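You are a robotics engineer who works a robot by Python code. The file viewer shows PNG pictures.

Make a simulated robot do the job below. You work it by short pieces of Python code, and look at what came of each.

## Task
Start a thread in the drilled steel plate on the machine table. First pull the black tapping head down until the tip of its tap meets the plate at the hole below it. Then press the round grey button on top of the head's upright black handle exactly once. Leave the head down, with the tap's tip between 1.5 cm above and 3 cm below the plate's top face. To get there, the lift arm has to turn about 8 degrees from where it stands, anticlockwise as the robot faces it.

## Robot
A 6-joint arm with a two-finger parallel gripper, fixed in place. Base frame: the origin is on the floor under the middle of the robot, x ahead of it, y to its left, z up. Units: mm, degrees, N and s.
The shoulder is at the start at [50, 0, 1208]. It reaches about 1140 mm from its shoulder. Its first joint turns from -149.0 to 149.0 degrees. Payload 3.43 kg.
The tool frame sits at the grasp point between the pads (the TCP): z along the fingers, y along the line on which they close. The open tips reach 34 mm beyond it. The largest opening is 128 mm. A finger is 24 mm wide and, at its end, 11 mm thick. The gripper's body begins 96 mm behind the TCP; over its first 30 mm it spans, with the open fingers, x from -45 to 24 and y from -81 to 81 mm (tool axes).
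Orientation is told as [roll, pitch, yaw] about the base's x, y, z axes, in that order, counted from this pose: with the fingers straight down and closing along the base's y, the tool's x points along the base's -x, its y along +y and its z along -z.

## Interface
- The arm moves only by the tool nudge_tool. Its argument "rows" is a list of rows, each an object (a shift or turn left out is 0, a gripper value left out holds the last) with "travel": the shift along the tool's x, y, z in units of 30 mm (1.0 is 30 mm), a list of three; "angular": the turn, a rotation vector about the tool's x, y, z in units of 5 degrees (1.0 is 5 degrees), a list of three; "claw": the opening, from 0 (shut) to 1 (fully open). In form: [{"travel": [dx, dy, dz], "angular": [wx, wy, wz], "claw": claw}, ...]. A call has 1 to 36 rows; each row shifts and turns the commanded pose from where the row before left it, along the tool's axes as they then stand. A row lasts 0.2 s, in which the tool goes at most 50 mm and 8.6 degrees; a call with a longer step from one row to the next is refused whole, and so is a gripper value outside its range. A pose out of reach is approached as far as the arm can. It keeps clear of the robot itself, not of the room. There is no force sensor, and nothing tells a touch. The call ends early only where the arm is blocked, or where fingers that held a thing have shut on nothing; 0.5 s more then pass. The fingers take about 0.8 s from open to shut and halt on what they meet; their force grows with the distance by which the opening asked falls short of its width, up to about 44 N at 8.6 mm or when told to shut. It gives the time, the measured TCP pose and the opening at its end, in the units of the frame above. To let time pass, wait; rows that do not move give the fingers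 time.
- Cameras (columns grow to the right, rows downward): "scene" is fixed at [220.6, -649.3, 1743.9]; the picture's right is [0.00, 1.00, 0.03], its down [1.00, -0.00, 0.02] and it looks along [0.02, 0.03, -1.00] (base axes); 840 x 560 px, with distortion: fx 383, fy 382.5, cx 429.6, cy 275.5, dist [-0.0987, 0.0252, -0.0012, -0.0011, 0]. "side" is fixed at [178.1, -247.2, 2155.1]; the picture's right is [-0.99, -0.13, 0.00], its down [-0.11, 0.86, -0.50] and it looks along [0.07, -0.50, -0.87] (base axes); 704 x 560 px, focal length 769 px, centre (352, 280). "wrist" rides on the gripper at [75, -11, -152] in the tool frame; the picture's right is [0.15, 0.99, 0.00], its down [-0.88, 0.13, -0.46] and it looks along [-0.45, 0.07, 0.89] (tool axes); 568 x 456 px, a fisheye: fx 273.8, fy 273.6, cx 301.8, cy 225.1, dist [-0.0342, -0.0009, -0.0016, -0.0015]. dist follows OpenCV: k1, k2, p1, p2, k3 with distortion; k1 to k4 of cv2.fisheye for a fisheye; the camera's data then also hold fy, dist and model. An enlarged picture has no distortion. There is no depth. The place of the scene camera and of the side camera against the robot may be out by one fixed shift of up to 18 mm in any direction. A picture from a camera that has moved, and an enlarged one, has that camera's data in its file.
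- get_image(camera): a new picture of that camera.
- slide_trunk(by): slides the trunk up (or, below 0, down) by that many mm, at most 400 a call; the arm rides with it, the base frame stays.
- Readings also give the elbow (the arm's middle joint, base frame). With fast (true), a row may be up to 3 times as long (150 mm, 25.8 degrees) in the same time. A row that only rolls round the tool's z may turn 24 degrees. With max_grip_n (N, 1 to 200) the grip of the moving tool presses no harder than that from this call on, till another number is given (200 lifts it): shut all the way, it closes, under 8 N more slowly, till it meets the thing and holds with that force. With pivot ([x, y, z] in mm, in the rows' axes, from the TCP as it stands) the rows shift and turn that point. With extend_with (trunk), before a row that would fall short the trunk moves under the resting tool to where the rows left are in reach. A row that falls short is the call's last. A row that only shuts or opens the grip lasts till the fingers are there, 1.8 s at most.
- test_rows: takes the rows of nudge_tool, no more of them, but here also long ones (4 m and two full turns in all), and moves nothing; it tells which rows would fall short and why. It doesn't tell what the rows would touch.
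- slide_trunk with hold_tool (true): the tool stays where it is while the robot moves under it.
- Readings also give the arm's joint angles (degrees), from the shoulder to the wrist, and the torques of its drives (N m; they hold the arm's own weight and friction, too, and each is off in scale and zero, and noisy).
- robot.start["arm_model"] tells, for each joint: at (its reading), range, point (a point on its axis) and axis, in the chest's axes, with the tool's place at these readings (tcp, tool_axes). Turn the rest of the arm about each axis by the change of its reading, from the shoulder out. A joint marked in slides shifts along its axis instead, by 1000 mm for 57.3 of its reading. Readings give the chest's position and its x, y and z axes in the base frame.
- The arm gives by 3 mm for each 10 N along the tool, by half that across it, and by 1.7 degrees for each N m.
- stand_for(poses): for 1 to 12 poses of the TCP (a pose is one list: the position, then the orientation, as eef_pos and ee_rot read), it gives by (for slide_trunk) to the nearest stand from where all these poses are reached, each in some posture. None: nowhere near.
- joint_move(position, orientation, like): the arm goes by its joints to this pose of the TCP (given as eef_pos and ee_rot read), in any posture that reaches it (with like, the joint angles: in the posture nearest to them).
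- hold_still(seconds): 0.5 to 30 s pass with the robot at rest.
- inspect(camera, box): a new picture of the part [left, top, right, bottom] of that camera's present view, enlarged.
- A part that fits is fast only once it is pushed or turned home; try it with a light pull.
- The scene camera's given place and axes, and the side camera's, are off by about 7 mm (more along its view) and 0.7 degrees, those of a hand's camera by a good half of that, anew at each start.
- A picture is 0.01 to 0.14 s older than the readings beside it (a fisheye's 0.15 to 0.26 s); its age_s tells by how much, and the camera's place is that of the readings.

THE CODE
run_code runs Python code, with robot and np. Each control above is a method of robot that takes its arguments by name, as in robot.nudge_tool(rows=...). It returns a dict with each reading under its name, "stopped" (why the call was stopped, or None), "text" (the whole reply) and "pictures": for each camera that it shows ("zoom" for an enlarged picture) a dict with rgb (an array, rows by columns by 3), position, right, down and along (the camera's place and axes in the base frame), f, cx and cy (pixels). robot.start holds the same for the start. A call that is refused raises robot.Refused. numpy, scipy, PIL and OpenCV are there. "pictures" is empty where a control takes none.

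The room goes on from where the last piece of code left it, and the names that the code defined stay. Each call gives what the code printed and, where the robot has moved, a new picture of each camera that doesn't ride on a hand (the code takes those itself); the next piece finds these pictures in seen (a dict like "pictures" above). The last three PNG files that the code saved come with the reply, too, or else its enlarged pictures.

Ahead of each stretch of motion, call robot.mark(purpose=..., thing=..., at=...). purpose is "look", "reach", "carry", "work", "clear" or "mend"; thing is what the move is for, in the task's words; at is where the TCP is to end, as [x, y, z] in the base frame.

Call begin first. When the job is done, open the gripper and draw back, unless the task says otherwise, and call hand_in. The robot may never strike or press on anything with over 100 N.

Request:
begin()

```text
The code runs in /workdir/runs/start0.
time_s: 0.0
eef_pos: [792.8, -226.3, 886.4]
ee_rot: [0.0, 0.1, 0.0]
width: 128.1
joint angles: [17.0, 84.4, 0.0, 14.9, 0.0, -84.4, -17.0]
joint torques: [0.29, 16.96, 0.64, -2.72, -0.03, -0.2, 0.03]
elbow: [697.0, -198.3, 1142.4]
trunk travel left (down, up): [-683.0, 27.0]
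chest position: [0.6, 0.0, 1206.5]
chest axes: [[1.0, 0.0, 0.0001], [0.0, 1.0, 0.0], [-0.0001, 0.0, 1.0]]
at 0 s; pictures: scene, side
```

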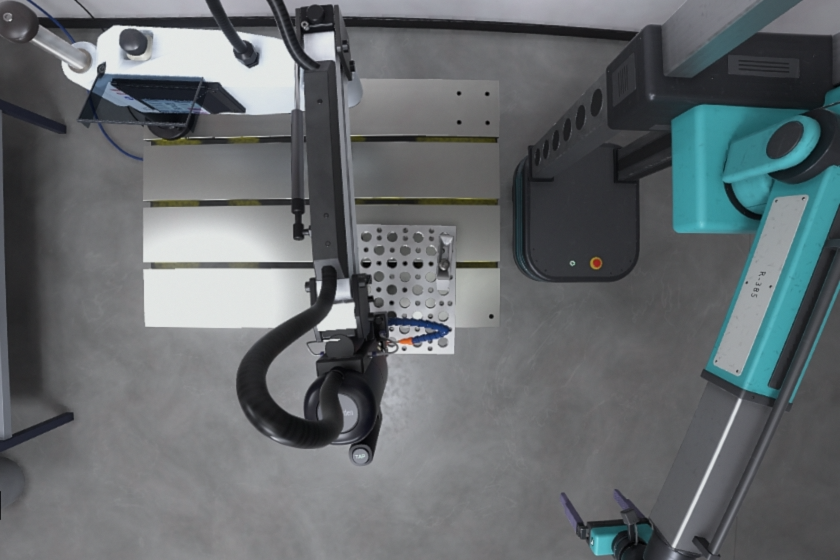

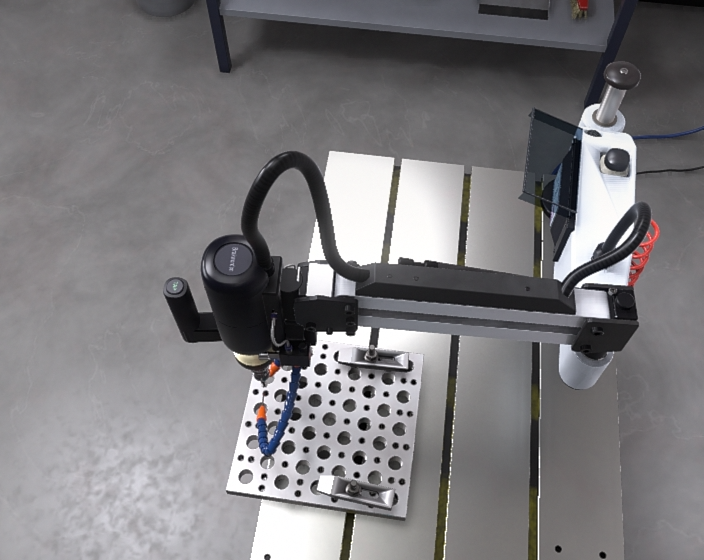

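```python
import json
print({k:v for k,v in robot.start.items() if k not in('pictures',)})
for k,p in robot.start['pictures'].items(): print(k,{a:b for a,b in p.items() if a!='rgb'})
from PIL import Image
w=robot.get_image(camera='wrist'); print(w['text'])
p=w['pictures']['wrist']; print({a:b for a,b in p.items() if a!='rgb'})
Image.fromarray(p['rgb']).save('w0.png')
z1=robot.inspect(camera='side',box=[140,220,400,500]); z2=robot.inspect(camera='scene',box=[280,280,480,480])
for n,z in(('z1',z1),('z2',z2)):
    p=z['pictures']['zoom']; print({a:b for a,b in p.items() if a!='rgb'},p['rgb'].shape); Image.fromarray(p['rgb']).save(n+'.png')
```

```text
{'stopped': None, 'text': 'time_s: 0.0\neef_pos: [792.8, -226.3, 886.4]\nee_rot: [0.0, 0.1, 0.0]\nwidth: 128.1\njoint angles: [17.0, 84.4, 0.0, 14.9, 0.0, -84.4, -17.0]\njoint torques: [0.29, 16.96, 0.64, -2.72, -0.03, -0.2, 0.03]\nelbow: [697.0, -198.3, 1142.4]\ntrunk travel left (down, up): [-683.0, 27.0]\nchest position: [0.6, 0.0, 1206.5]\nchest axes: [[1.0, 0.0, 0.0001], [0.0, 1.0, 0.0], [-0.0001, 0.0, 1.0]]', 'time_s': 0.0, 'eef_pos': [792.8, -226.3, 886.4], 'ee_rot': [0.0, 0.1, 0.0], 'width': 128.1, 'joint angles': [17.0, 84.4, 0.0, 14.9, 0.0, -84.4, -17.0], 'joint torques': [0.29, 16.96, 0.64, -2.72, -0.03, -0.2, 0.03], 'elbow': [697.0, -198.3, 1142.4], 'trunk travel left (down, up)': [-683.0, 27.0], 'chest position': [0.6, 0.0, 1206.5], 'chest axes': [[1.0, 0.0, 0.0001], [0.0, 1.0, 0.0], [-0.0001, 0.0, 1.0]], 'arm_model': {'at': [16.99, 84.43, 0.0, 14.91, 0.0, -84.43, -16.99], 'range': [[-147.0, 147.0], [38.0, 138.0], [0.0, 0.0], [0.0, 22.0], [-164.0, 164.0], [-115.0, 115.0], [-172.0, 172.0]], 'point': [[50.1, 0.0, -129.8], [50.1, 0.0, 0.2], [430.8, -116.3, -38.7], [697.5, -197.8, -65.9], [697.5, -197.8, -65.9], [792.7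, -226.9, -75.6], [792.6, -226.9, -140.6]], 'axis': [[-0.0001, 0.0, -1.0], [-0.2922, -0.9564, 0.0], [0.0, 0.0, 0.0], [0.9519, -0.2908, -0.0971], [0.9519, -0.2908, -0.0971], [-0.2922, -0.9564, 0.0], [0.0, 0.0, -1.0]], 'slides': [False, False, False, True, False, False, False], 'tcp': [792.6, -226.9, -321.6], 'tool_axes': [[-1.0, 0.0, 0.0], [0.0, 1.0, 0.0], [0.0, 0.0, -1.0]]}}
scene {'position': array([ 220.6, -649.3, 1743.9]), 'right': array([0.    , 0.9997, 0.0256]), 'down': array([ 9.998e-01, -6.000e-04,  2.200e-02]), 'along': array([ 0.022 ,  0.0256, -0.9994]), 'f': 383.0, 'cx': 429.6, 'cy': 275.5, 'fy': 382.5, 'dist': array([-0.0987,  0.0252, -0.0012, -0.0011,  0.    ]), 'model': 'radial', 'age_s': 0.036}
wrist {'position': array([ 716.2, -237.9, 1037.3]), 'right': array([-1.478e-01,  9.890e-01,  7.000e-04]), 'down': array([0.8805, 0.1313, 0.4555]), 'along': array([ 0.4504,  0.068 , -0.8903]), 'f': 273.8, 'cx': 301.8, 'cy': 225.1, 'fy': 273.6, 'dist': array([-0.0342, -0.0009, -0.0016, -0.0015]), 'model': 'fisheye', 'age_s': 0.216}
side {'position': array([ 178.1, -247.2, 2155.1]), 'right': array([-0.9915, -0.1304,  0.    ]), 'down': array([-0.113 ,  0.8587, -0.4999]), 'along': array([ 0.0652, -0.4956, -0.8661]), 'f': 769.3, 'cx': 352.0, 'cy': 280.0, 'age_s': 0.031}
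taken
{'position': array([ 716.2, -237.9, 1037.3]), 'right': array([-1.478e-01,  9.890e-01,  7.000e-04]), 'down': array([0.8805, 0.1313, 0.4555]), 'along': array([ 0.4504,  0.068 , -0.8903]), 'f': 273.8, 'cx': 301.8, 'cy': 225.1, 'fy': 273.6, 'dist': array([-0.0342, -0.0009, -0.0016, -0.0015]), 'model': 'fisheye', 'age_s': 0.216}
{'position': array([ 178.1, -247.2, 2155.1]), 'right': array([-0.9915, -0.1304,  0.    ]), 'down': array([-0.113 ,  0.8587, -0.4999]), 'along': array([ 0.0652, -0.4956, -0.8661]), 'f': 1538.6, 'cx': 516.0, 'cy': 120.0, 'age_s': 0.031} (560, 704, 3)
{'position': array([ 220.6, -649.3, 1743.9]), 'right': array([0.    , 0.9997, 0.0256]), 'down': array([ 9.998e-01, -6.000e-04,  2.200e-02]), 'along': array([ 0.022 ,  0.0256, -0.9994]), 'f': 1032.0, 'cx': 559.8, 'cy': -12.3, 'age_s': 0.036} (564, 840, 3)
at 0 s; pictures: w0.png, z1.png, z2.png
```

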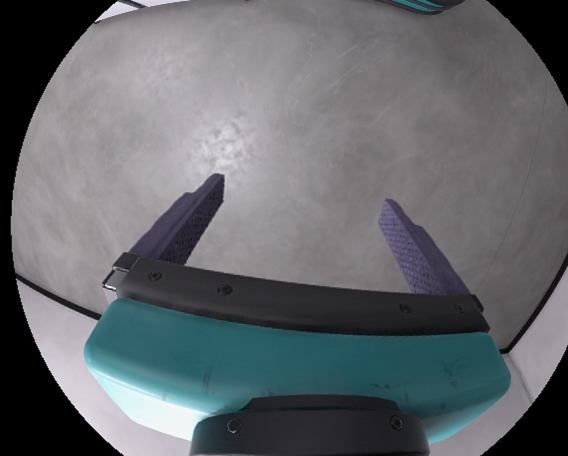

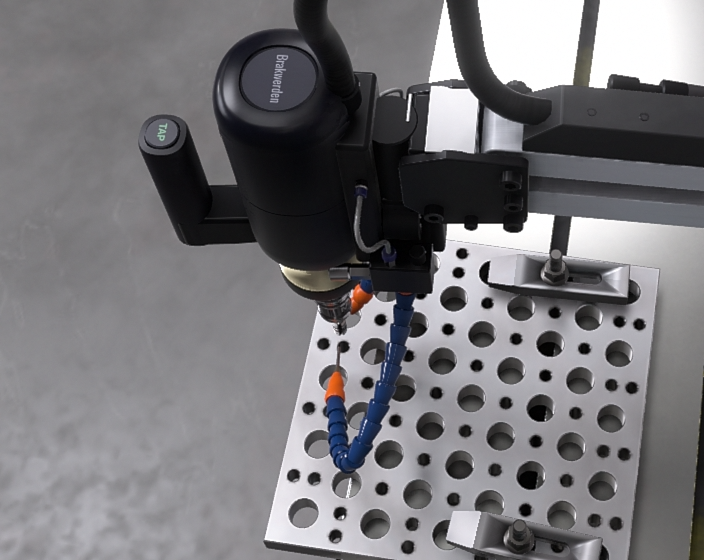

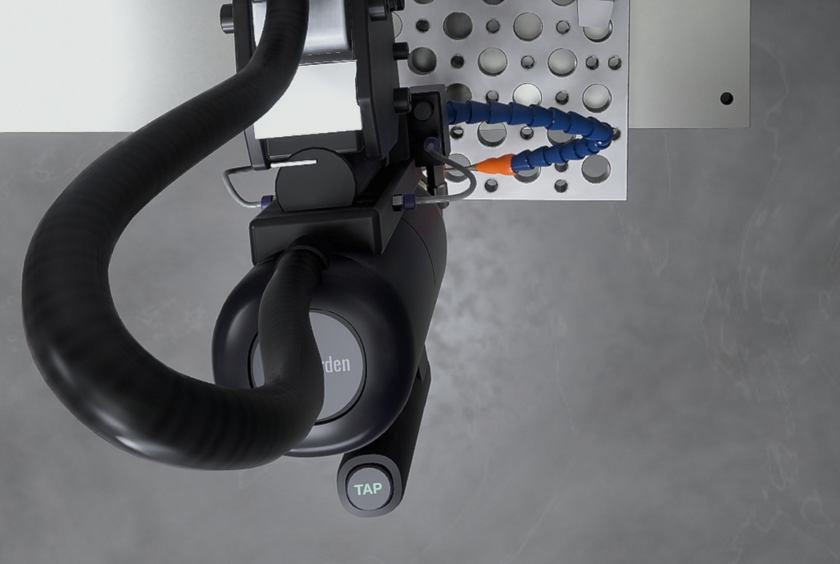

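```python
import cv2
def ray(p,u,v):
    f=p['f'];fy=p.get('fy',f)
    K=np.array([[f,0,p['cx']],[0,fy,p['cy']],[0,0,1.]])
    pt=np.array([[[u,v]]],float)
    m=p.get('model')
    if m=='fisheye': x,y=cv2.fisheye.undistortPoints(pt,K,np.array(p['dist'],float))[0,0]
    elif m=='radial': x,y=cv2.undistortPoints(pt,K,np.array(p['dist'],float))[0,0]
    else: x,y=(u-p['cx'])/f,(v-p['cy'])/fy
    d=x*np.array(p['right'])+y*np.array(p['down'])+np.array(p['along'])
    return np.array(p['position'],float),d/np.linalg.norm(d)
def tri(*rs):
    A=np.zeros((3,3));b=np.zeros(3)
    for o,d in rs:
        M=np.eye(3)-np.outer(d,d);A+=M;b+=M@o
    X=np.linalg.solve(A,b)
    return X.round(1),[round(float(np.linalg.norm(np.cross(X-o,d))),1) for o,d in rs]
def atz(r,z):
    o,d=r;return (o+d*(z-o[2])/d[2]).round(1)
def proj(p,X):
    X=np.atleast_2d(np.array(X,float))-p['position']
    c=np.stack([X@p['right'],X@p['down'],X@p['along']],1)
    f=p['f'];fy=p.get('fy',f);K=np.array([[f,0,p['cx']],[0,fy,p['cy']],[0,0,1.]])
    m=p.get('model')
    if m=='fisheye': return cv2.fisheye.projectPoints(c[None],np.zeros(3),np.zeros(3),K,np.array(p['dist'],float))[0][0]
    return cv2.projectPoints(c,np.zeros(3),np.zeros(3),K,np.array(p['dist'],float) if m=='radial' else None)[0][:,0]
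def zoom(cam,box,name):
    p=robot.inspect(camera=cam,box=box)['pictures']['zoom'];Image.fromarray(p['rgb']).save(name+'.png');return p
Z1=z1['pictures']['zoom'];Z2=z2['pictures']['zoom']
S0=robot.start['pictures']['scene'];D0=robot.start['pictures']['side']
print('button',tri(ray(Z1,162,132),ray(Z2,368,489)))
print('head top',tri(ray(Z1,278,78),ray(Z2,307,367)))
print('plate corner',tri(ray(Z1,264,541),ray(Z2,627,200)))
print('plate corner2',tri(ray(D0,406,516),ray(S0,456,225)))
A=zoom('side',[150,260,270,360],'a');B=zoom('scene',[320,400,420,480],'b');C=zoom('side',[215,335,325,445],'c')
```

```text
button (array([ 486.6, -733.8, 1229.2]), [2.9, 2.9])
head top (array([ 399.1, -749.4, 1294.2]), [2.9, 2.9])
plate corner (array([ 436.3, -565.3,  819.6]), [3.7, 3.7])
plate corner2 (array([ 123.6, -561.9,  829.3]), [3.8, 3.8])
at 0 s; pictures: a.png, b.png, c.png
```

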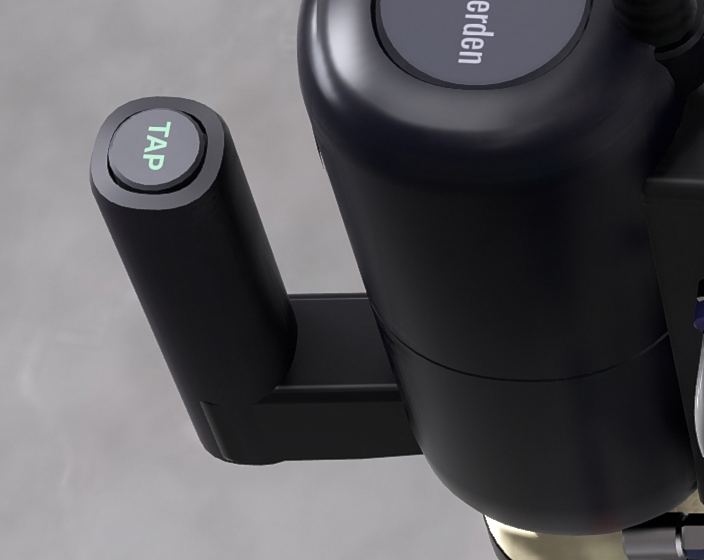

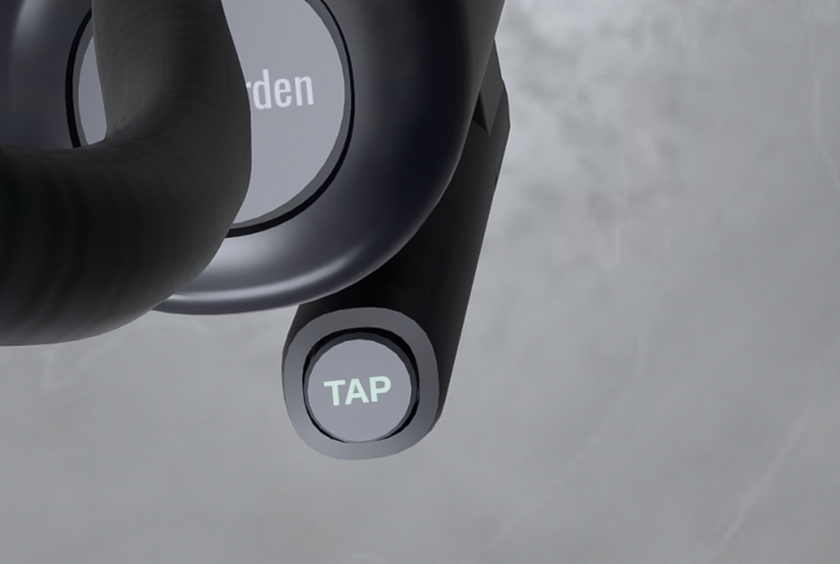

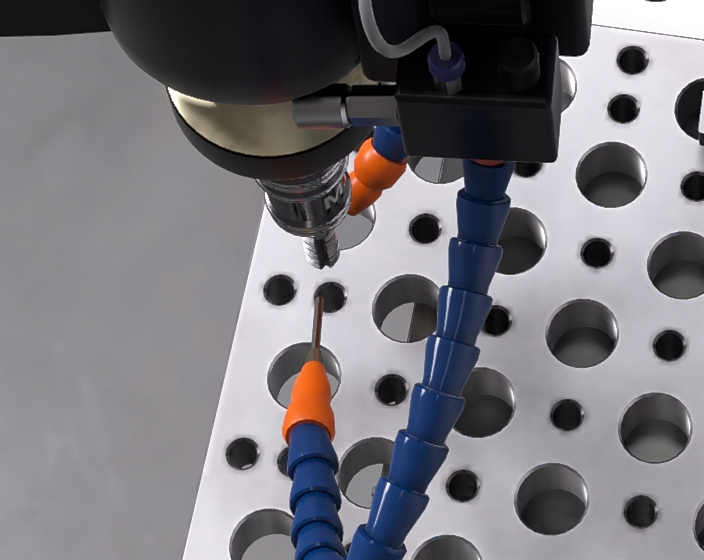

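```python
print('button',tri(ray(A,154,146),ray(B,360,390)))
def onaxis(r,xy):
    return tri(r,(np.array([xy[0],xy[1],0.]),np.array([0,0,1.])))
print('tap tip',onaxis(ray(C,323,263),(399,-749)))
print('handle bottom',onaxis(ray(A,243,425),(487,-734)))
for uv in[(330,297),(280,289),(305,375)]: print(uv,atz(ray(C,*uv),823))
for uv in[(282,385),(440,385),(355,307),(362,460)]: print(uv,atz(ray(B,*uv),1226))
E=zoom('side',[280,240,420,380],'a');F=zoom('side',[530,250,670,400],'b');G=zoom('scene',[270,0,400,110],'c')
```

```text
button (array([ 486.7, -733.4, 1229.3]), [3.2, 3.2])
tap tip (array([ 400.9, -748.1,  861.8]), [2.1, 2.1])
handle bottom (array([ 490.2, -731.9, 1081.9]), [3.8, 3.8])
(330, 297) [ 404.6 -749.6  823. ]
(280, 289) [ 423.2 -750.3  823. ]
(305, 375) [ 408.  -719.2  823. ]
(282, 385) [ 483.8 -748.6 1226. ]
(440, 385) [ 484.2 -715.8 1226. ]
(355, 307) [ 467.5 -733.4 1226. ]
(362, 460) [ 499.8 -732.1 1226. ]
at 0 s; pictures: a.png, b.png, c.png
```

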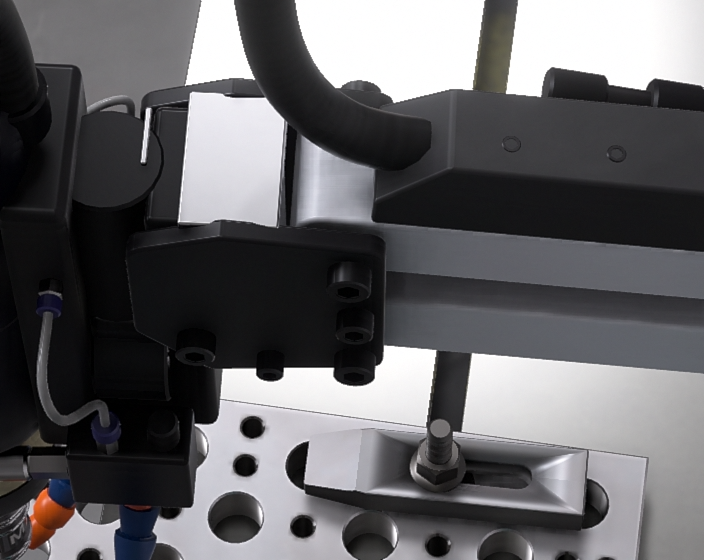

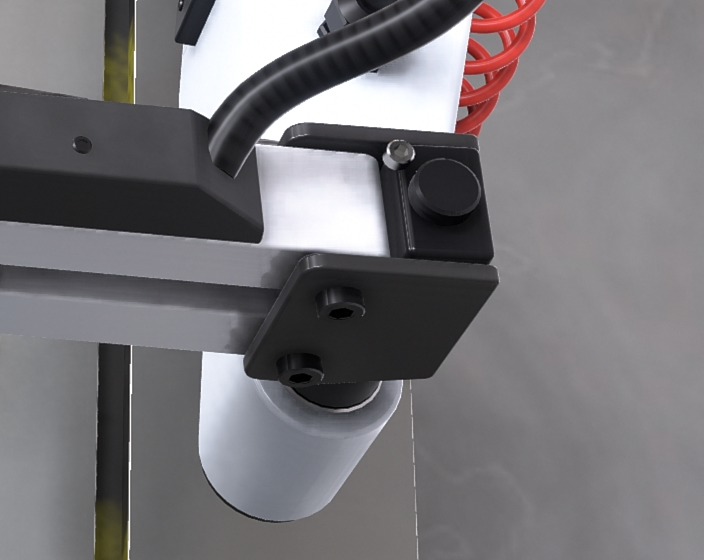

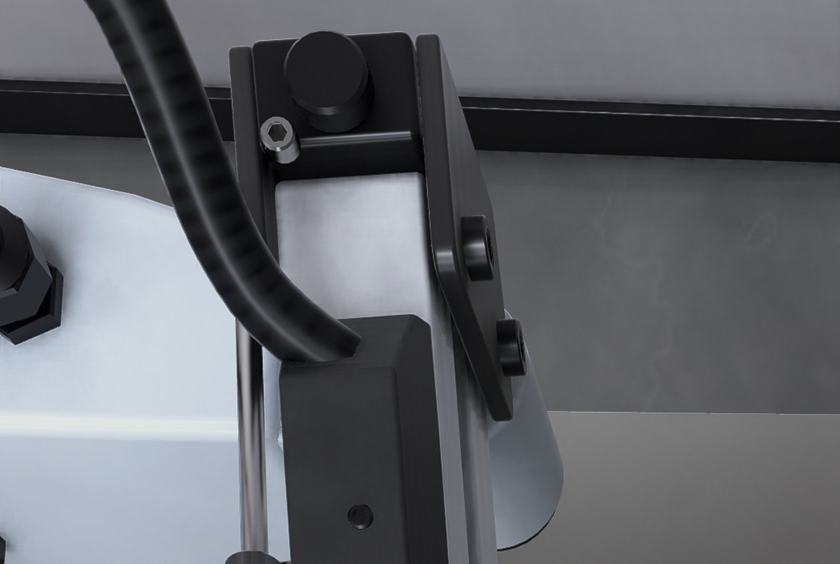

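```python
H=zoom('scene',[280,250,420,380],'a');I=zoom('scene',[540,470,680,560],'b');J=zoom('scene',[340,210,480,370],'c')
tcp=np.array(robot.start['eef_pos'])
print(proj(I,[tcp+[0,64,-34],tcp+[0,-64,-34],tcp+[0,70,-34],tcp+[0,-70,-34]]))
```

```text
[[418.48663485 148.37730186]
 [146.14923643 152.80206024]
 [431.2046518  148.17066791]
 [133.33543455 153.01025044]]
at 0 s; pictures: a.png, b.png, c.png
```

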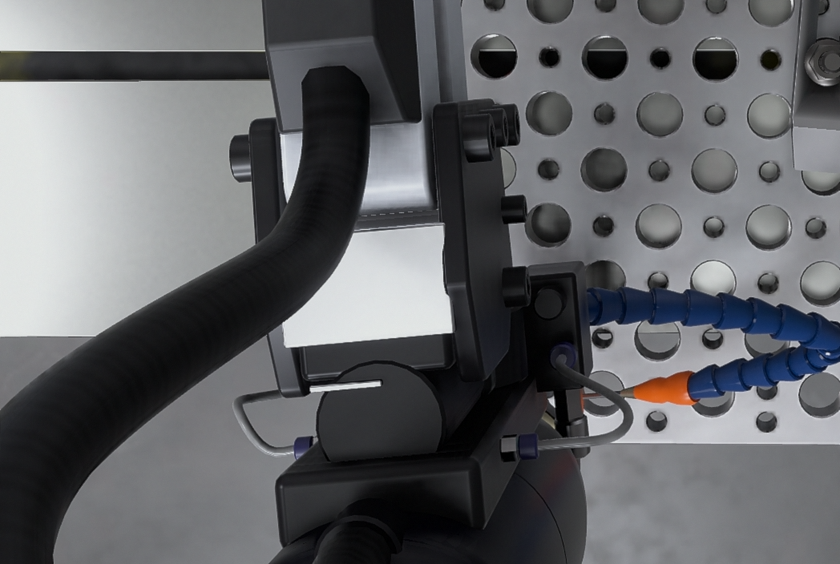

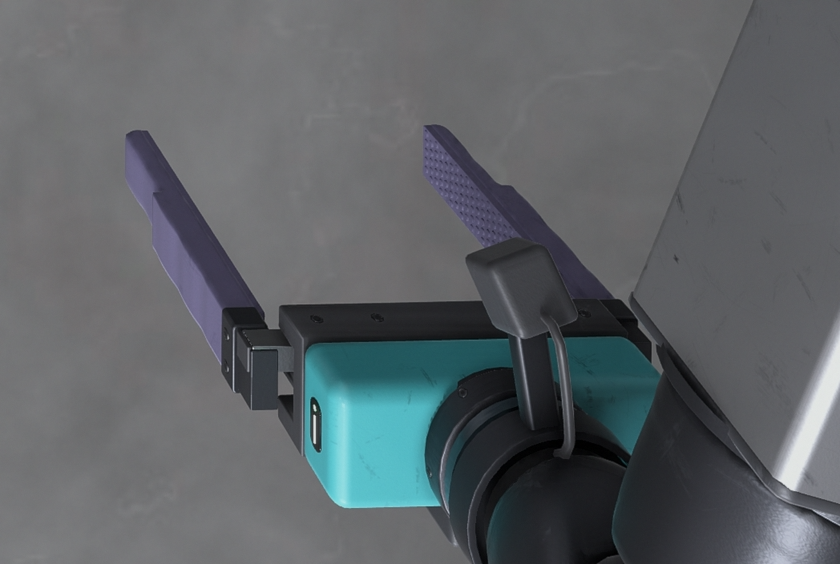

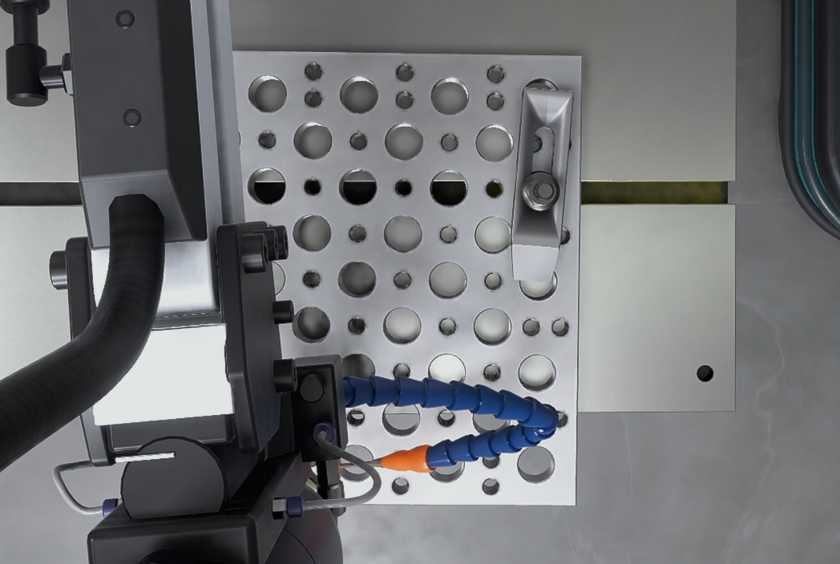

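```python
print('base upper pivot',tri(ray(F,340,311),ray(G,490,248)))
print('base lower pivot',tri(ray(F,300,376),ray(G,521,347)))
print('base cap',tri(ray(F,448,185),ray(G,326,70)))
print('head upper bolt',tri(ray(E,350,288),ray(H,491,137)))
print('head mid bolt',tri(ray(E,353,334),ray(H,504,125)))
print('head low bolt',tri(ray(E,354,376),ray(H,517,123)))
print('head b4',tri(ray(E,195,355),ray(H,527,286)))
print('white corner',tri(ray(E,178,223),ray(H,451,333)))
print('cover screw',tri(ray(E,511,144),ray(J,132,117)),tri(ray(F,82,144),ray(G,360,516)))
print('plate corners',tri(ray(Z1,264,541),ray(J,576,505)))
print('hole', tri(ray(Z1,303,513),ray(J,535,464)), tri(ray(Z1,293,475),ray(J,490,486)))
for name,poses in {
 'from +y':[[487,-733,1180,-90,0,0],[487,-733,1130,-90,0,0]],
 'from +y 2':[[487,-733,1180,0,-90,-90],[487,-733,1130,0,-90,-90]],
 'from +y 3':[[487,-733,1180,0,90,90],[487,-733,1130,0,90,90]],
 'from radial':[[487,-733,1180,0,-90,-60],[487,-733,1130,0,-90,-60]],
 'down':[[487,-733,1200,0,0,0],[487,-733,1150,0,0,0]],
 'down2':[[487,-733,1215,0,0,0]],
 }.items():
    print(name,robot.stand_for(poses=poses)['text'])
```

```text
base upper pivot (array([ -94.4, -750.7, 1207.1]), [1.0, 1.0])
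base lower pivot (array([ -95.1, -751.3, 1149.9]), [1.4, 1.4])
base cap (array([-125.7, -791. , 1237.7]), [0.9, 0.9])
head upper bolt (array([ 241.9, -720.6, 1241.6]), [1.9, 1.9])
head mid bolt (array([ 240.1, -721.1, 1206.8]), [2.7, 2.7])
head low bolt (array([ 240.1, -721. , 1174.1]), [2.4, 2.4])
head b4 (array([ 296.1, -716.9, 1183.5]), [2.4, 2.4])
white corner (array([ 301.2, -731.8, 1251.6]), [2.2, 2.2])
cover screw (array([ 193.7, -759.4, 1282.7]), [1.8, 1.8]) (array([  11.2, -775.3, 1264. ]), [1.0, 1.0])
plate corners (array([ 436.4, -565.4,  819.2]), [3.7, 3.7])
hole (array([ 407.7, -593.9,  818.9]), [3.8, 3.8]) (array([ 422.7, -625.4,  820.5]), [3.9, 3.9])
from +y by: 0.0
from +y 2 by: 0.0
from +y 3 by: 0.0
from radial by: 0.0
down by: None
down2 by: None
at 0 s; pictures: scene, side
```

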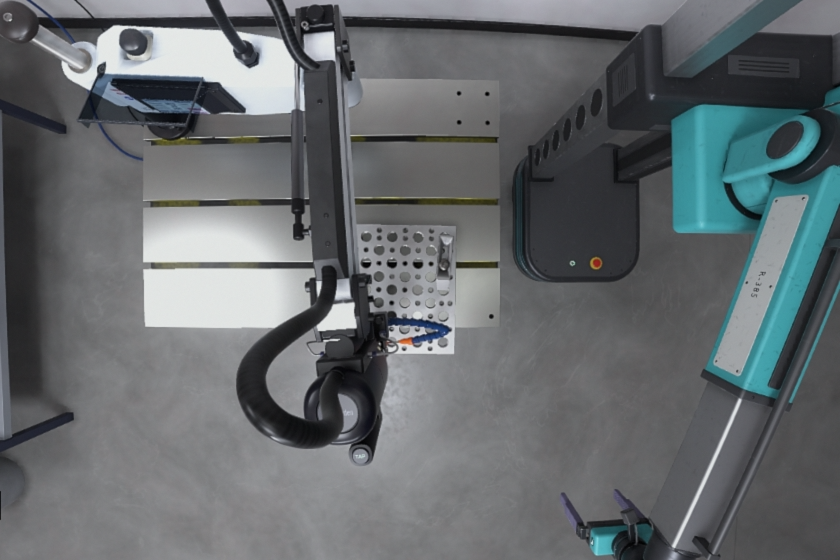

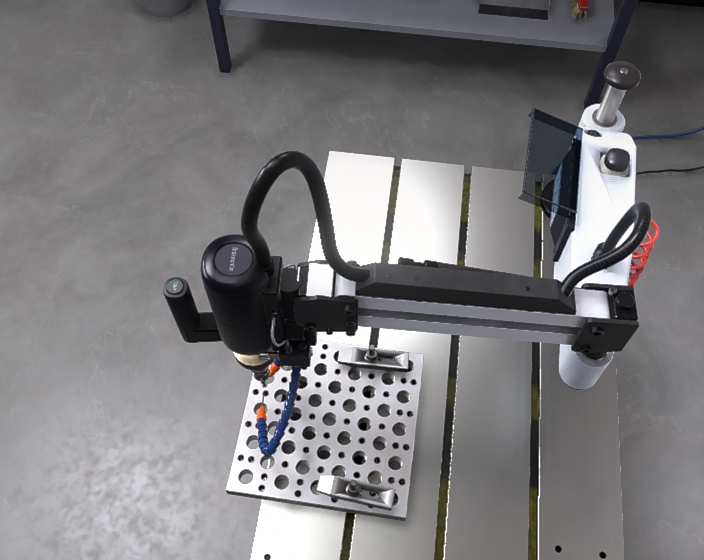

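```python
from scipy.spatial.transform import Rotation as Rot, Slerp
RB=np.diag([-1.,1,-1])
def R_of(rpy): return Rot.from_euler('xyz',rpy,degrees=True).as_matrix()@RB
def rpy_of(R): return Rot.from_matrix(R@RB.T).as_euler('xyz',degrees=True)
def Rtool(head,pitch):
    h,p=np.radians([head,pitch])
    z=np.array([np.cos(p)*np.cos(h),np.cos(p)*np.sin(h),-np.sin(p)])
    x=np.array([-np.sin(p)*np.cos(h),-np.sin(p)*np.sin(h),-np.cos(p)])
    return np.stack([x,np.cross(z,x),z],1)
def rows_from(p,R,poses):
    rows=[];p=np.array(p,float)
    for q,Q,c in poses:
        r={'travel':(R.T@(np.array(q)-p)/30).tolist(),'angular':(Rot.from_matrix(R.T@Q).as_rotvec(degrees=True)/5).tolist()}
        if c is not None:r['claw']=float(c)
        rows.append(r);p=np.array(q,float);R=Q
    return rows
def line(p,R,q,Q,n,c0=None,c1=None):
    sl=Slerp([0,1],Rot.from_matrix([R,Q]));out=[]
    for i in range(1,n+1):
        s=0.5-0.5*np.cos(np.pi*i/n)
        out.append((np.array(p)+(np.array(q)-np.array(p))*s,sl(s).as_matrix(),None if c1 is None else c0+(c1-c0)*s))
    return out
print('coolant bend',tri(ray(Z1,347,462),ray(J,548,421)))
p0=np.array(robot.start['eef_pos']);R0=R_of(robot.start['ee_rot'])
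RG=Rtool(-85,30);print(rpy_of(RG))
hand=np.array([487,-733,1172.])
pre=hand-RG[:,2]*12+np.array([-np.sin(np.radians(5)),np.cos(np.radians(5)),0])*85
print(pre)
W0=robot.start['pictures']['wrist']
def wristcam(p,R):
    T=R@R0.T;w=dict(W0);w['position']=p+T@(W0['position']-p0)
    for k in('right','down','along'):w[k]=T@W0[k]
    return w
print(proj(wristcam(pre,RG),[[487,-733,1229],[487,-733,1090],[401,-748,862],[401,-748,820]]))
rows=rows_from(p0,R0,line(p0,R0,pre,RG,22,1,48/128))
print(max(np.linalg.norm(r['travel'])*30 for r in rows),max(np.linalg.norm(r['angular'])*5 for r in rows))
print(robot.test_rows(rows=rows)['text'])
g=hand-RG[:,2]*12
print(robot.test_rows(rows=rows+rows_from(pre,RG,[(g,RG,None),(g-[0,0,55],RG,None),(g+[0,60,0],RG,None),(g+[0,20,70],RG,None)]))['text'])
```

```text
coolant bend (array([ 352.2, -596. ,  979.9]), [5.0, 5.0])
[ 6.36110936e-15 -6.00000000e+01 -8.50000000e+01]
[ 478.68601282 -637.97069167 1178.        ]
[[287.86565301 281.53087464]
 [305.93270081 143.84123339]
 [264.44649001   1.01974765]
 [270.17637996 -13.33089374]]
42.28756257122187 7.164675028349874
every row is in reach
every row is in reach
at 0 s; pictures: scene, side
```

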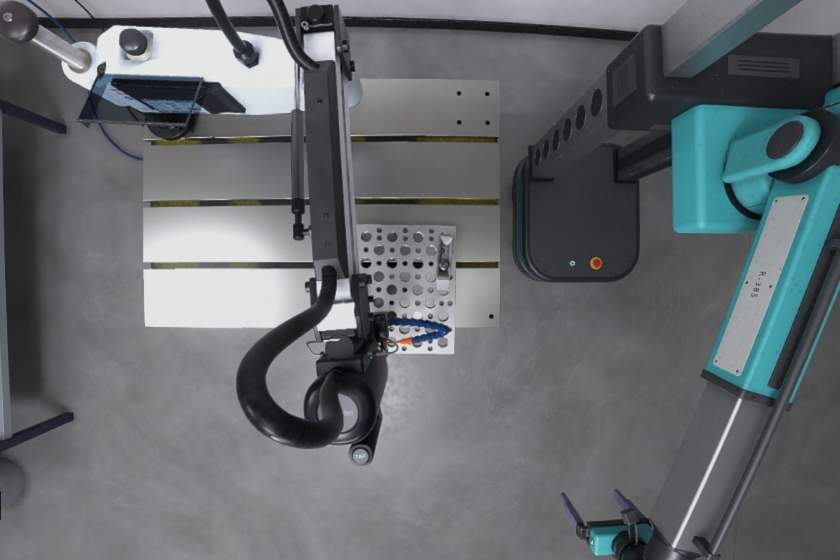

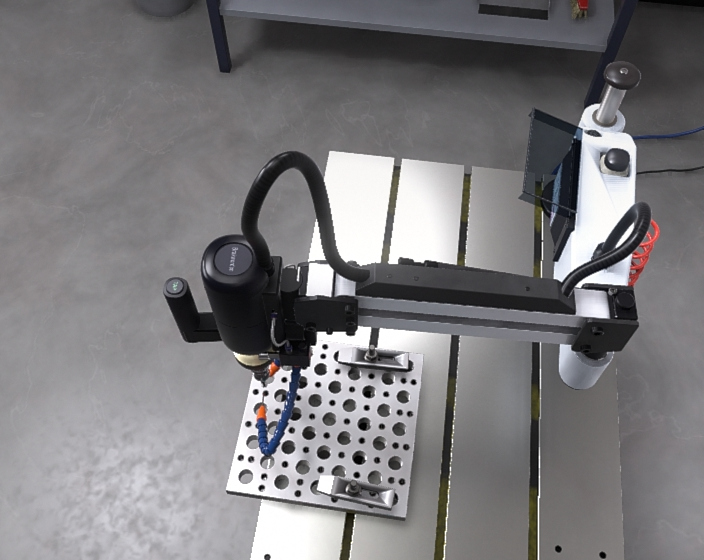

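```python
RG=Rtool(-85,35)
nb=np.array([-np.sin(np.radians(5)),np.cos(np.radians(5)),0])
pre=hand-RG[:,2]*12+nb*90
rows=rows_from(p0,R0,line(p0,R0,pre,RG,21,1,48/128))
t=robot.test_rows(rows=rows)['text'];print(t)
assert 'every row' in t
robot.mark(purpose='reach',thing="the tapping head's upright black handle",at=pre.round(1).tolist())
r1=robot.nudge_tool(rows=rows);print(r1['text']);print(pre,rpy_of(RG))
cmd=(pre.copy(),RG.copy())
W1=robot.get_image(camera='wrist')['pictures']['wrist'];Image.fromarray(W1['rgb']).resize((1136,912),Image.LANCZOS).save('w1.png')
```

```text
every row is in reach
time_s: 4.7
eef_pos: [477.9, -635.4, 1177.8]
ee_rot: [0.4, -55.0, -85.1]
width: 47.8
joint angles: [46.7, 100.6, 0.0, 4.9, -36.5, -57.9, 45.7]
joint torques: [-0.69, 13.92, 0.7, 4.65, -0.66, 0.59, 0.08]
elbow: [392.2, -362.1, 1301.7]
joints allow a turn about the tool's z of: [120.0, -210.0]
trunk travel left (down, up): [-683.0, 27.0]
chest position: [0.4, -0.1, 1206.5]
chest axes: [[1.0, 0.0, 0.0002], [0.0, 1.0, 0.0001], [-0.0002, -0.0001, 1.0]]
[ 478.29925749 -633.55005809 1178.88291724] [-6.36110936e-15 -5.50000000e+01 -8.50000000e+01]
at 5 s; pictures: scene, side, w1.png
```

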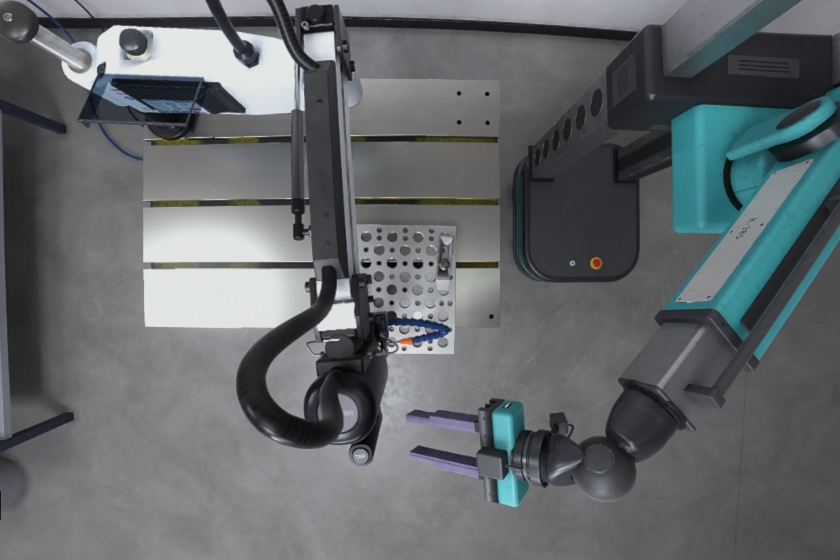

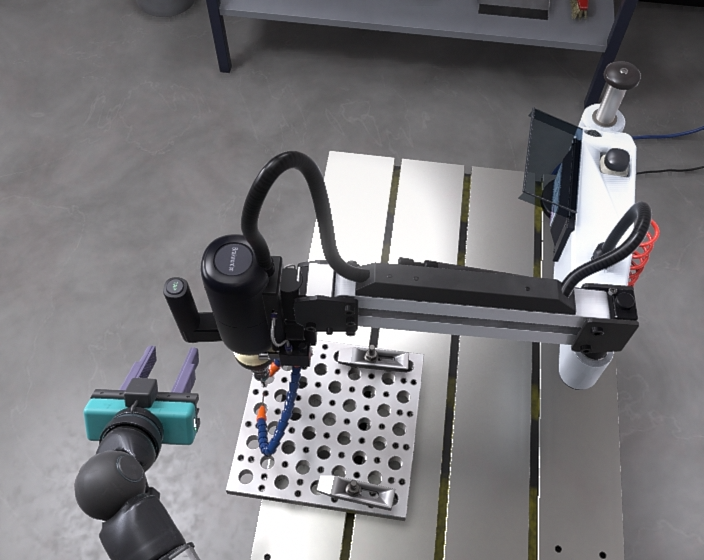

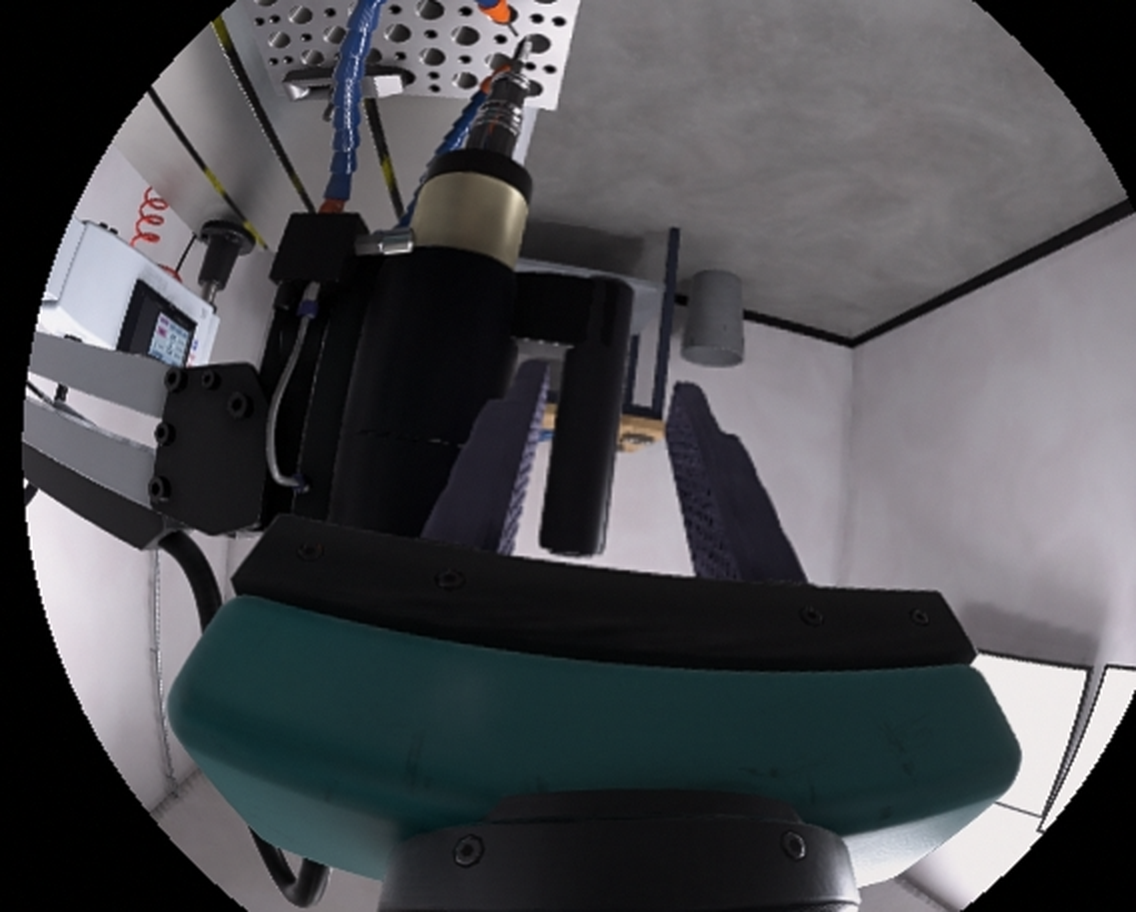

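```python
K1=zoom('side',[115,270,245,400],'a');K2=zoom('scene',[340,390,480,490],'b');K3=zoom('wrist',[230,125,380,295],'c')
p1=np.array(r1['eef_pos']);R1=R_of(r1['ee_rot'])
def tipsP(p,R,w): return np.array([p+R@np.array([x,y,34]) for y in(-w/2-11,-w/2,w/2,w/2+11) for x in(-12,12)])
for k in(K1,K2,K3): print(proj(k,tipsP(p1,R1,47.8)).round(0).tolist(),k['f'],k['rgb'].shape)
print(proj(K3,[[486.7,-733.4,1229.3]]))
```

```text
[[449.0, 341.0], [453.0, 404.0], [416.0, 340.0], [420.0, 403.0], [270.0, 334.0], [276.0, 397.0], [237.0, 333.0], [243.0, 396.0]] 3313.9 (560, 704, 3)
[[392.0, 131.0], [441.0, 101.0], [396.0, 169.0], [445.0, 138.0], [411.0, 333.0], [459.0, 296.0], [415.0, 370.0], [463.0, 332.0]] 2016.2 (564, 840, 3)
[[131.0, 294.0], [138.0, 199.0], [176.0, 300.0], [186.0, 205.0], [370.0, 326.0], [391.0, 234.0], [414.0, 332.0], [437.0, 241.0]] 850.1 (568, 568, 3)
[[232.56271118 540.74012989]]
at 5 s; pictures: a.png, b.png, c.png
```

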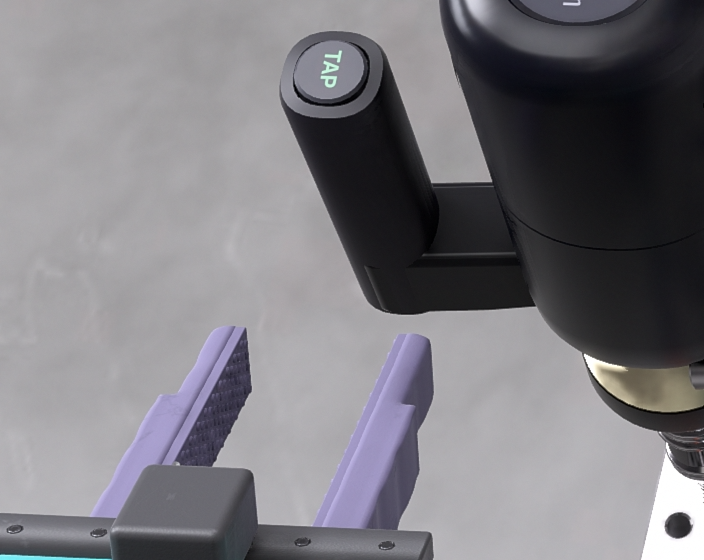

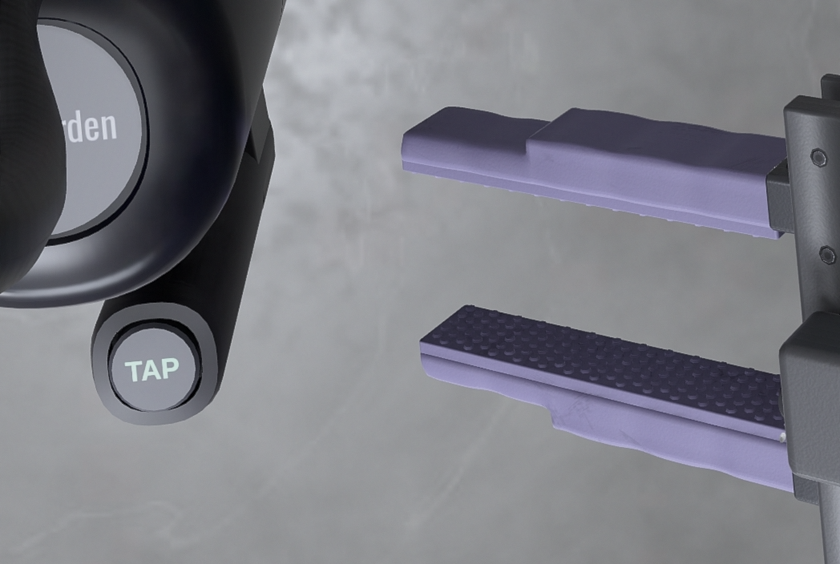

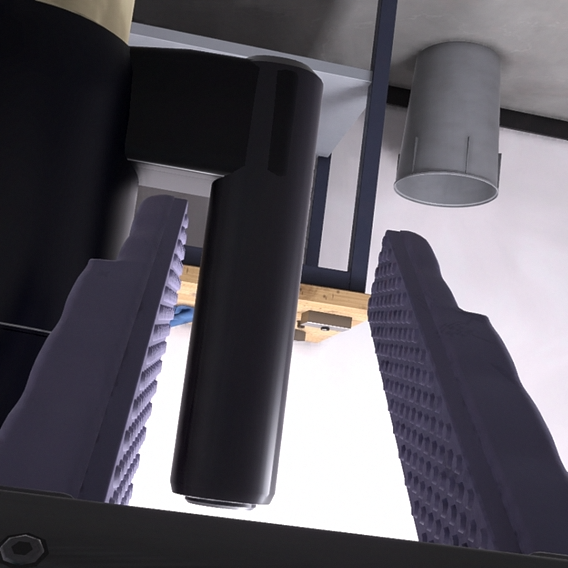

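```python
L1=zoom('wrist',[200,0,310,100],'a');L2=zoom('wrist',[50,130,170,280],'b');L3=zoom('wrist',[250,235,326,300],'c')
```

```text
at 5 s; pictures: a.png, b.png, c.png
```

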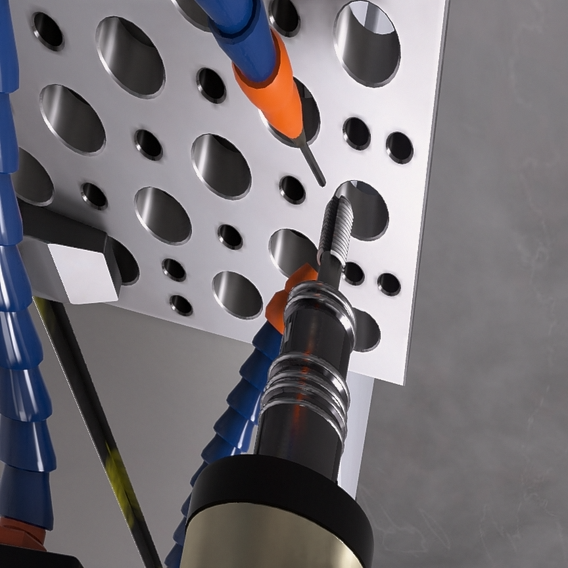

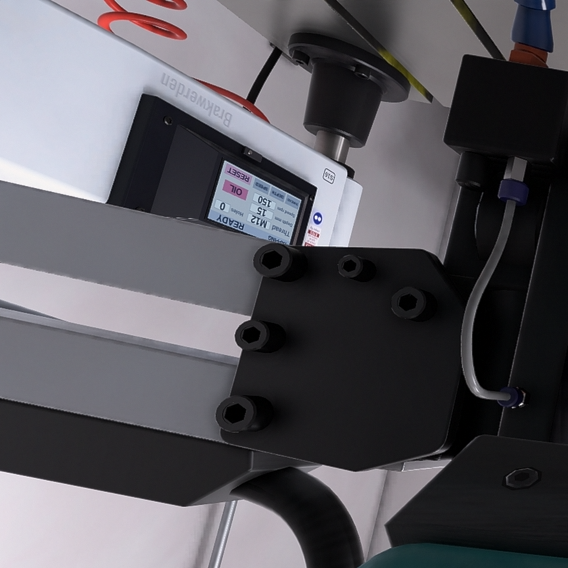

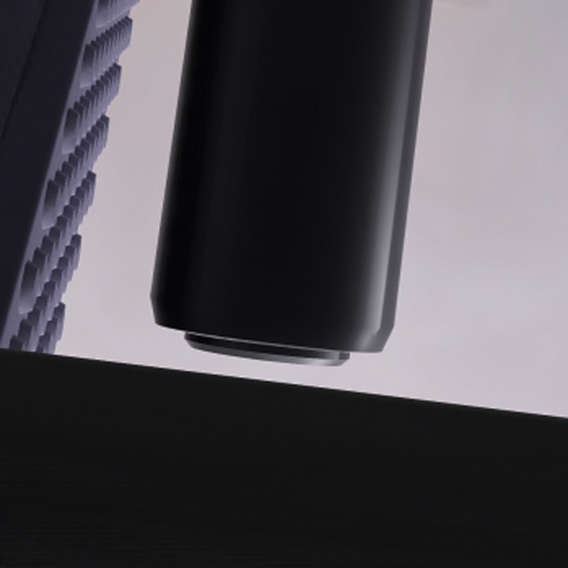

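```python
from scipy.optimize import least_squares
def corr(p,cam,x,Rt=None):
    q=dict(p);i={'scene':0,'side':1,'wrist':2}[cam];d=x[6*i:6*i+6]
    if cam=='wrist':
        Rt=R1 if Rt is None else Rt
        T=Rot.from_rotvec(Rt@d[3:],degrees=True).as_matrix();q['position']=p['position']+Rt@d[:3]
    else:
        T=Rot.from_rotvec(d[3:],degrees=True).as_matrix();q['position']=p['position']+d[:3]+x[18:21]
    for k in('right','down','along'):q[k]=T@p[k]
    return q
hw=24.7
def tp(x,y): return p1+R1@np.array([x,y,34.])
known=[(tp(-12,hw),[('side',K1,245,327),('scene',K2,420,341)]),(tp(12,hw),[('side',K1,252,391),('scene',K2,468,305),('wrist',K3,388,230)]),
 (tp(-12,-hw),[('side',K1,397,334),('scene',K2,403,170)]),(tp(12,-hw),[('wrist',K3,187,200)]),
 (p0+R0@np.array([12,64.8,34]),[('scene',I,424,126)]),(p0+R0@np.array([-12,64.8,34]),[('scene',I,424,176)]),(p0+R0@np.array([12,-64.8,34]),[('scene',I,148,130)])]
pts={'button':[('side',A,154,146),('scene',B,360,390),('wrist',L3,265,355)],
 'bolt_u':[('side',E,350,288),('scene',H,491,137),('wrist',L2,234,414)],
 'bolt_m':[('side',E,353,334),('scene',H,504,125),('wrist',L2,251,335)],
 'bolt_l':[('side',E,354,376),('scene',H,517,123),('wrist',L2,271,261)],
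 'b4':[('side',E,195,355),('scene',H,527,286),('wrist',L2,408,303)],
 'piv_u':[('side',F,340,311),('scene',G,490,248)],'piv_l':[('side',F,300,376),('scene',G,521,347)],
 'cap':[('side',F,448,185),('scene',G,326,70)],
 'scr1':[('side',E,511,144),('scene',J,132,117)],'scr2':[('side',F,82,144),('scene',G,360,516)],
 'P1':[('side',Z1,264,541),('scene',J,576,505)],'P2':[('side',D0,406,516),('scene',J,581,56)],
 'P3':[('side',Z1,303,513),('scene',J,535,464)],'P4':[('side',Z1,293,475),('scene',J,490,486)],
 'Phole':[('side',C,330,297),('wrist',L1,356,133)],'P6':[('side',C,280,289),('wrist',L1,399,147)],
 'P7':[('side',C,305,375),('wrist',L1,367,43)],'P8':[('side',C,425,228),('wrist',L1,292,189)],
 'P9':[('side',C,632,60),('wrist',L1,181,305)][:1]+[], 
 'tip':[('side',C,323,261),('wrist',L1,340,200)]}
del pts['P9']
names=list(pts)
X0=np.array([tri(*[ray(p,u,v) for c,p,u,v in pts[n]])[0] for n in names])
sig=np.array([5]*3+[.5]*3+[5]*3+[.5]*3+[3]*3+[.3]*3+[10]*3)
def res(z,verbose=False):
    x=z[:21];X=z[21:].reshape(-1,3);r=list(x/sig)
    for P,obs in known+[(X[i],pts[n]) for i,n in enumerate(names)]:
        for c,p,u,v in obs:
            e=proj(corr(p,c,x),P)[0]-[u,v];r+=list(e/1.5)
            if verbose and np.abs(e).max()>2.5:print(c,P.round(),e.round(1))
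    zs=np.array([X[i,2] for i,n in enumerate(names) if n[0]=='P']);r+=list((zs-zs.mean())/.3)
    r+=list((X[names.index('piv_u')]-X[names.index('piv_l')])[:2]/.5)
    return np.array(r)
sol=least_squares(res,np.r_[np.zeros(21),X0.ravel()],loss='soft_l1');xc=sol.x[:21];XP=dict(zip(names,sol.x[21:].reshape(-1,3)))
res(sol.x,True);print(xc.round(2))
for n in names:print(n,XP[n].round(1))
K3c=corr(K3,'wrist',xc);L3c=corr(L3,'wrist',xc);b=XP['button']
def atplane(r,P,n): o,d=r;return (o+d*((P-o)@n)/(d@n)).round(1)
for k,uv in[(K3c,(213,180)),(K3c,(312,190)),(K3c,(128,160)),(K3c,(137,180)),(K3c,(194,330)),(K3c,(293,340)),(L3c,(150,296)),(L3c,(395,325)),(L3c,(156,323)),(L3c,(382,352)),(L3c,(184,340)),(L3c,(349,360))]: print(uv,atplane(ray(k,*uv),b,nb))
print('headtop',tri(ray(corr(Z1,'side',xc),278,78),ray(corr(Z2,'scene',xc),307,367)))
```

```text
wrist [ 505. -654. 1149.] [-2.5 -0.3]
[  0.28  -1.72   2.01   0.37   0.     0.05  -0.08   0.55  -4.68  -0.06
   0.3    0.12   3.19  -1.1  -11.74  -0.09  -0.15  -0.65   0.82  -4.8
  -7.92]
button [ 483.2 -734.7 1224.9]
bolt_u [ 240.9 -724.8 1229.8]
bolt_m [ 239.1 -724.6 1197.4]
bolt_l [ 239.  -724.1 1166.1]
b4 [ 294.8 -719.8 1175.7]
piv_u [ -96.8 -755.6 1196.3]
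piv_l [ -96.9 -755.5 1140.3]
cap [-128.1 -796.3 1226.8]
scr1 [ 192.7 -765.1 1268.6]
scr2 [   8.8 -781.1 1251.1]
P1 [ 430.8 -566.4  825.5]
P2 [ 122.6 -564.   825.5]
P3 [ 402.5 -594.6  825.5]
P4 [ 417.6 -625.8  825.5]
Phole [ 396.9 -749.1  825.6]
P6 [ 415.2 -749.4  825.5]
P7 [ 400.2 -718.3  825.5]
P8 [ 368.  -779.6  825.5]
tip [ 395.6 -747.7  861.9]
(213, 180) [ 466.5 -736.1 1117.4]
(312, 190) [ 500.3 -733.2 1115.6]
(128, 160) [ 437.4 -738.7 1115. ]
(137, 180) [ 441.4 -738.3 1121.4]
(194, 330) [ 467.2 -736.1 1169.2]
(293, 340) [ 500.1 -733.2 1167.9]
(150, 296) [ 466.2 -736.2 1218.7]
(395, 325) [ 500.6 -733.2 1218.5]
(156, 323) [ 467.5 -736.1 1222.3]
(382, 352) [ 499.2 -733.3 1222.4]
(184, 340) [ 471.7 -735.7 1224.1]
(349, 360) [ 494.8 -733.7 1224.1]
headtop (array([ 397.5, -751.8, 1287.4]), [0.1, 0.1])
at 5 s; pictures: none, as the robot has not moved
```

```python
hand=np.array([483.5,-734.7,1172.])
g=hand-RG[:,2]*17
poses=line(p1,R1,g,RG,9)
poses=[(q,Q,43.5/128) for q,Q,c in poses]
rows=rows_from(p1,R1,poses)
robot.mark(purpose='reach',thing="the tapping head's upright black handle",at=g.round(1).tolist())
r2=robot.nudge_tool(rows=rows);print(r2['text']);print(g)
p2=np.array(r2['eef_pos']);R2=R_of(r2['ee_rot'])
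M1=zoom('side',[115,250,245,380],'a');M2=zoom('scene',[310,390,450,490],'b');M3=zoom('wrist',[220,110,390,290],'c')
print(proj(corr(M3,'wrist',xc,R2),[hand+[16.5,1.4,0],hand-[16.5,1.4,0]]))
```

```text
time_s: 6.8
eef_pos: [481.1, -720.5, 1180.5]
ee_rot: [0.4, -55.0, -85.4]
width: 44.2
joint angles: [51.4, 99.8, 0.0, 8.8, -33.7, -55.0, 42.2]
joint torques: [0.1, 14.93, 0.75, 4.13, -0.53, 0.82, 0.05]
elbow: [401.8, -439.2, 1306.7]
joints allow a turn about the tool's z of: [130.0, -210.0]
trunk travel left (down, up): [-683.0, 27.0]
chest position: [0.6, -0.1, 1206.5]
chest axes: [[1.0, 0.0, 0.0001], [0.0, 1.0, 0.0001], [-0.0001, -0.0001, 1.0]]
[ 482.28630532 -720.8274063  1181.75079942]
[[341.74988851 335.02561057]
 [212.71078623 316.73721628]]
at 7 s; pictures: scene, side, a.png, b.png, c.png
```

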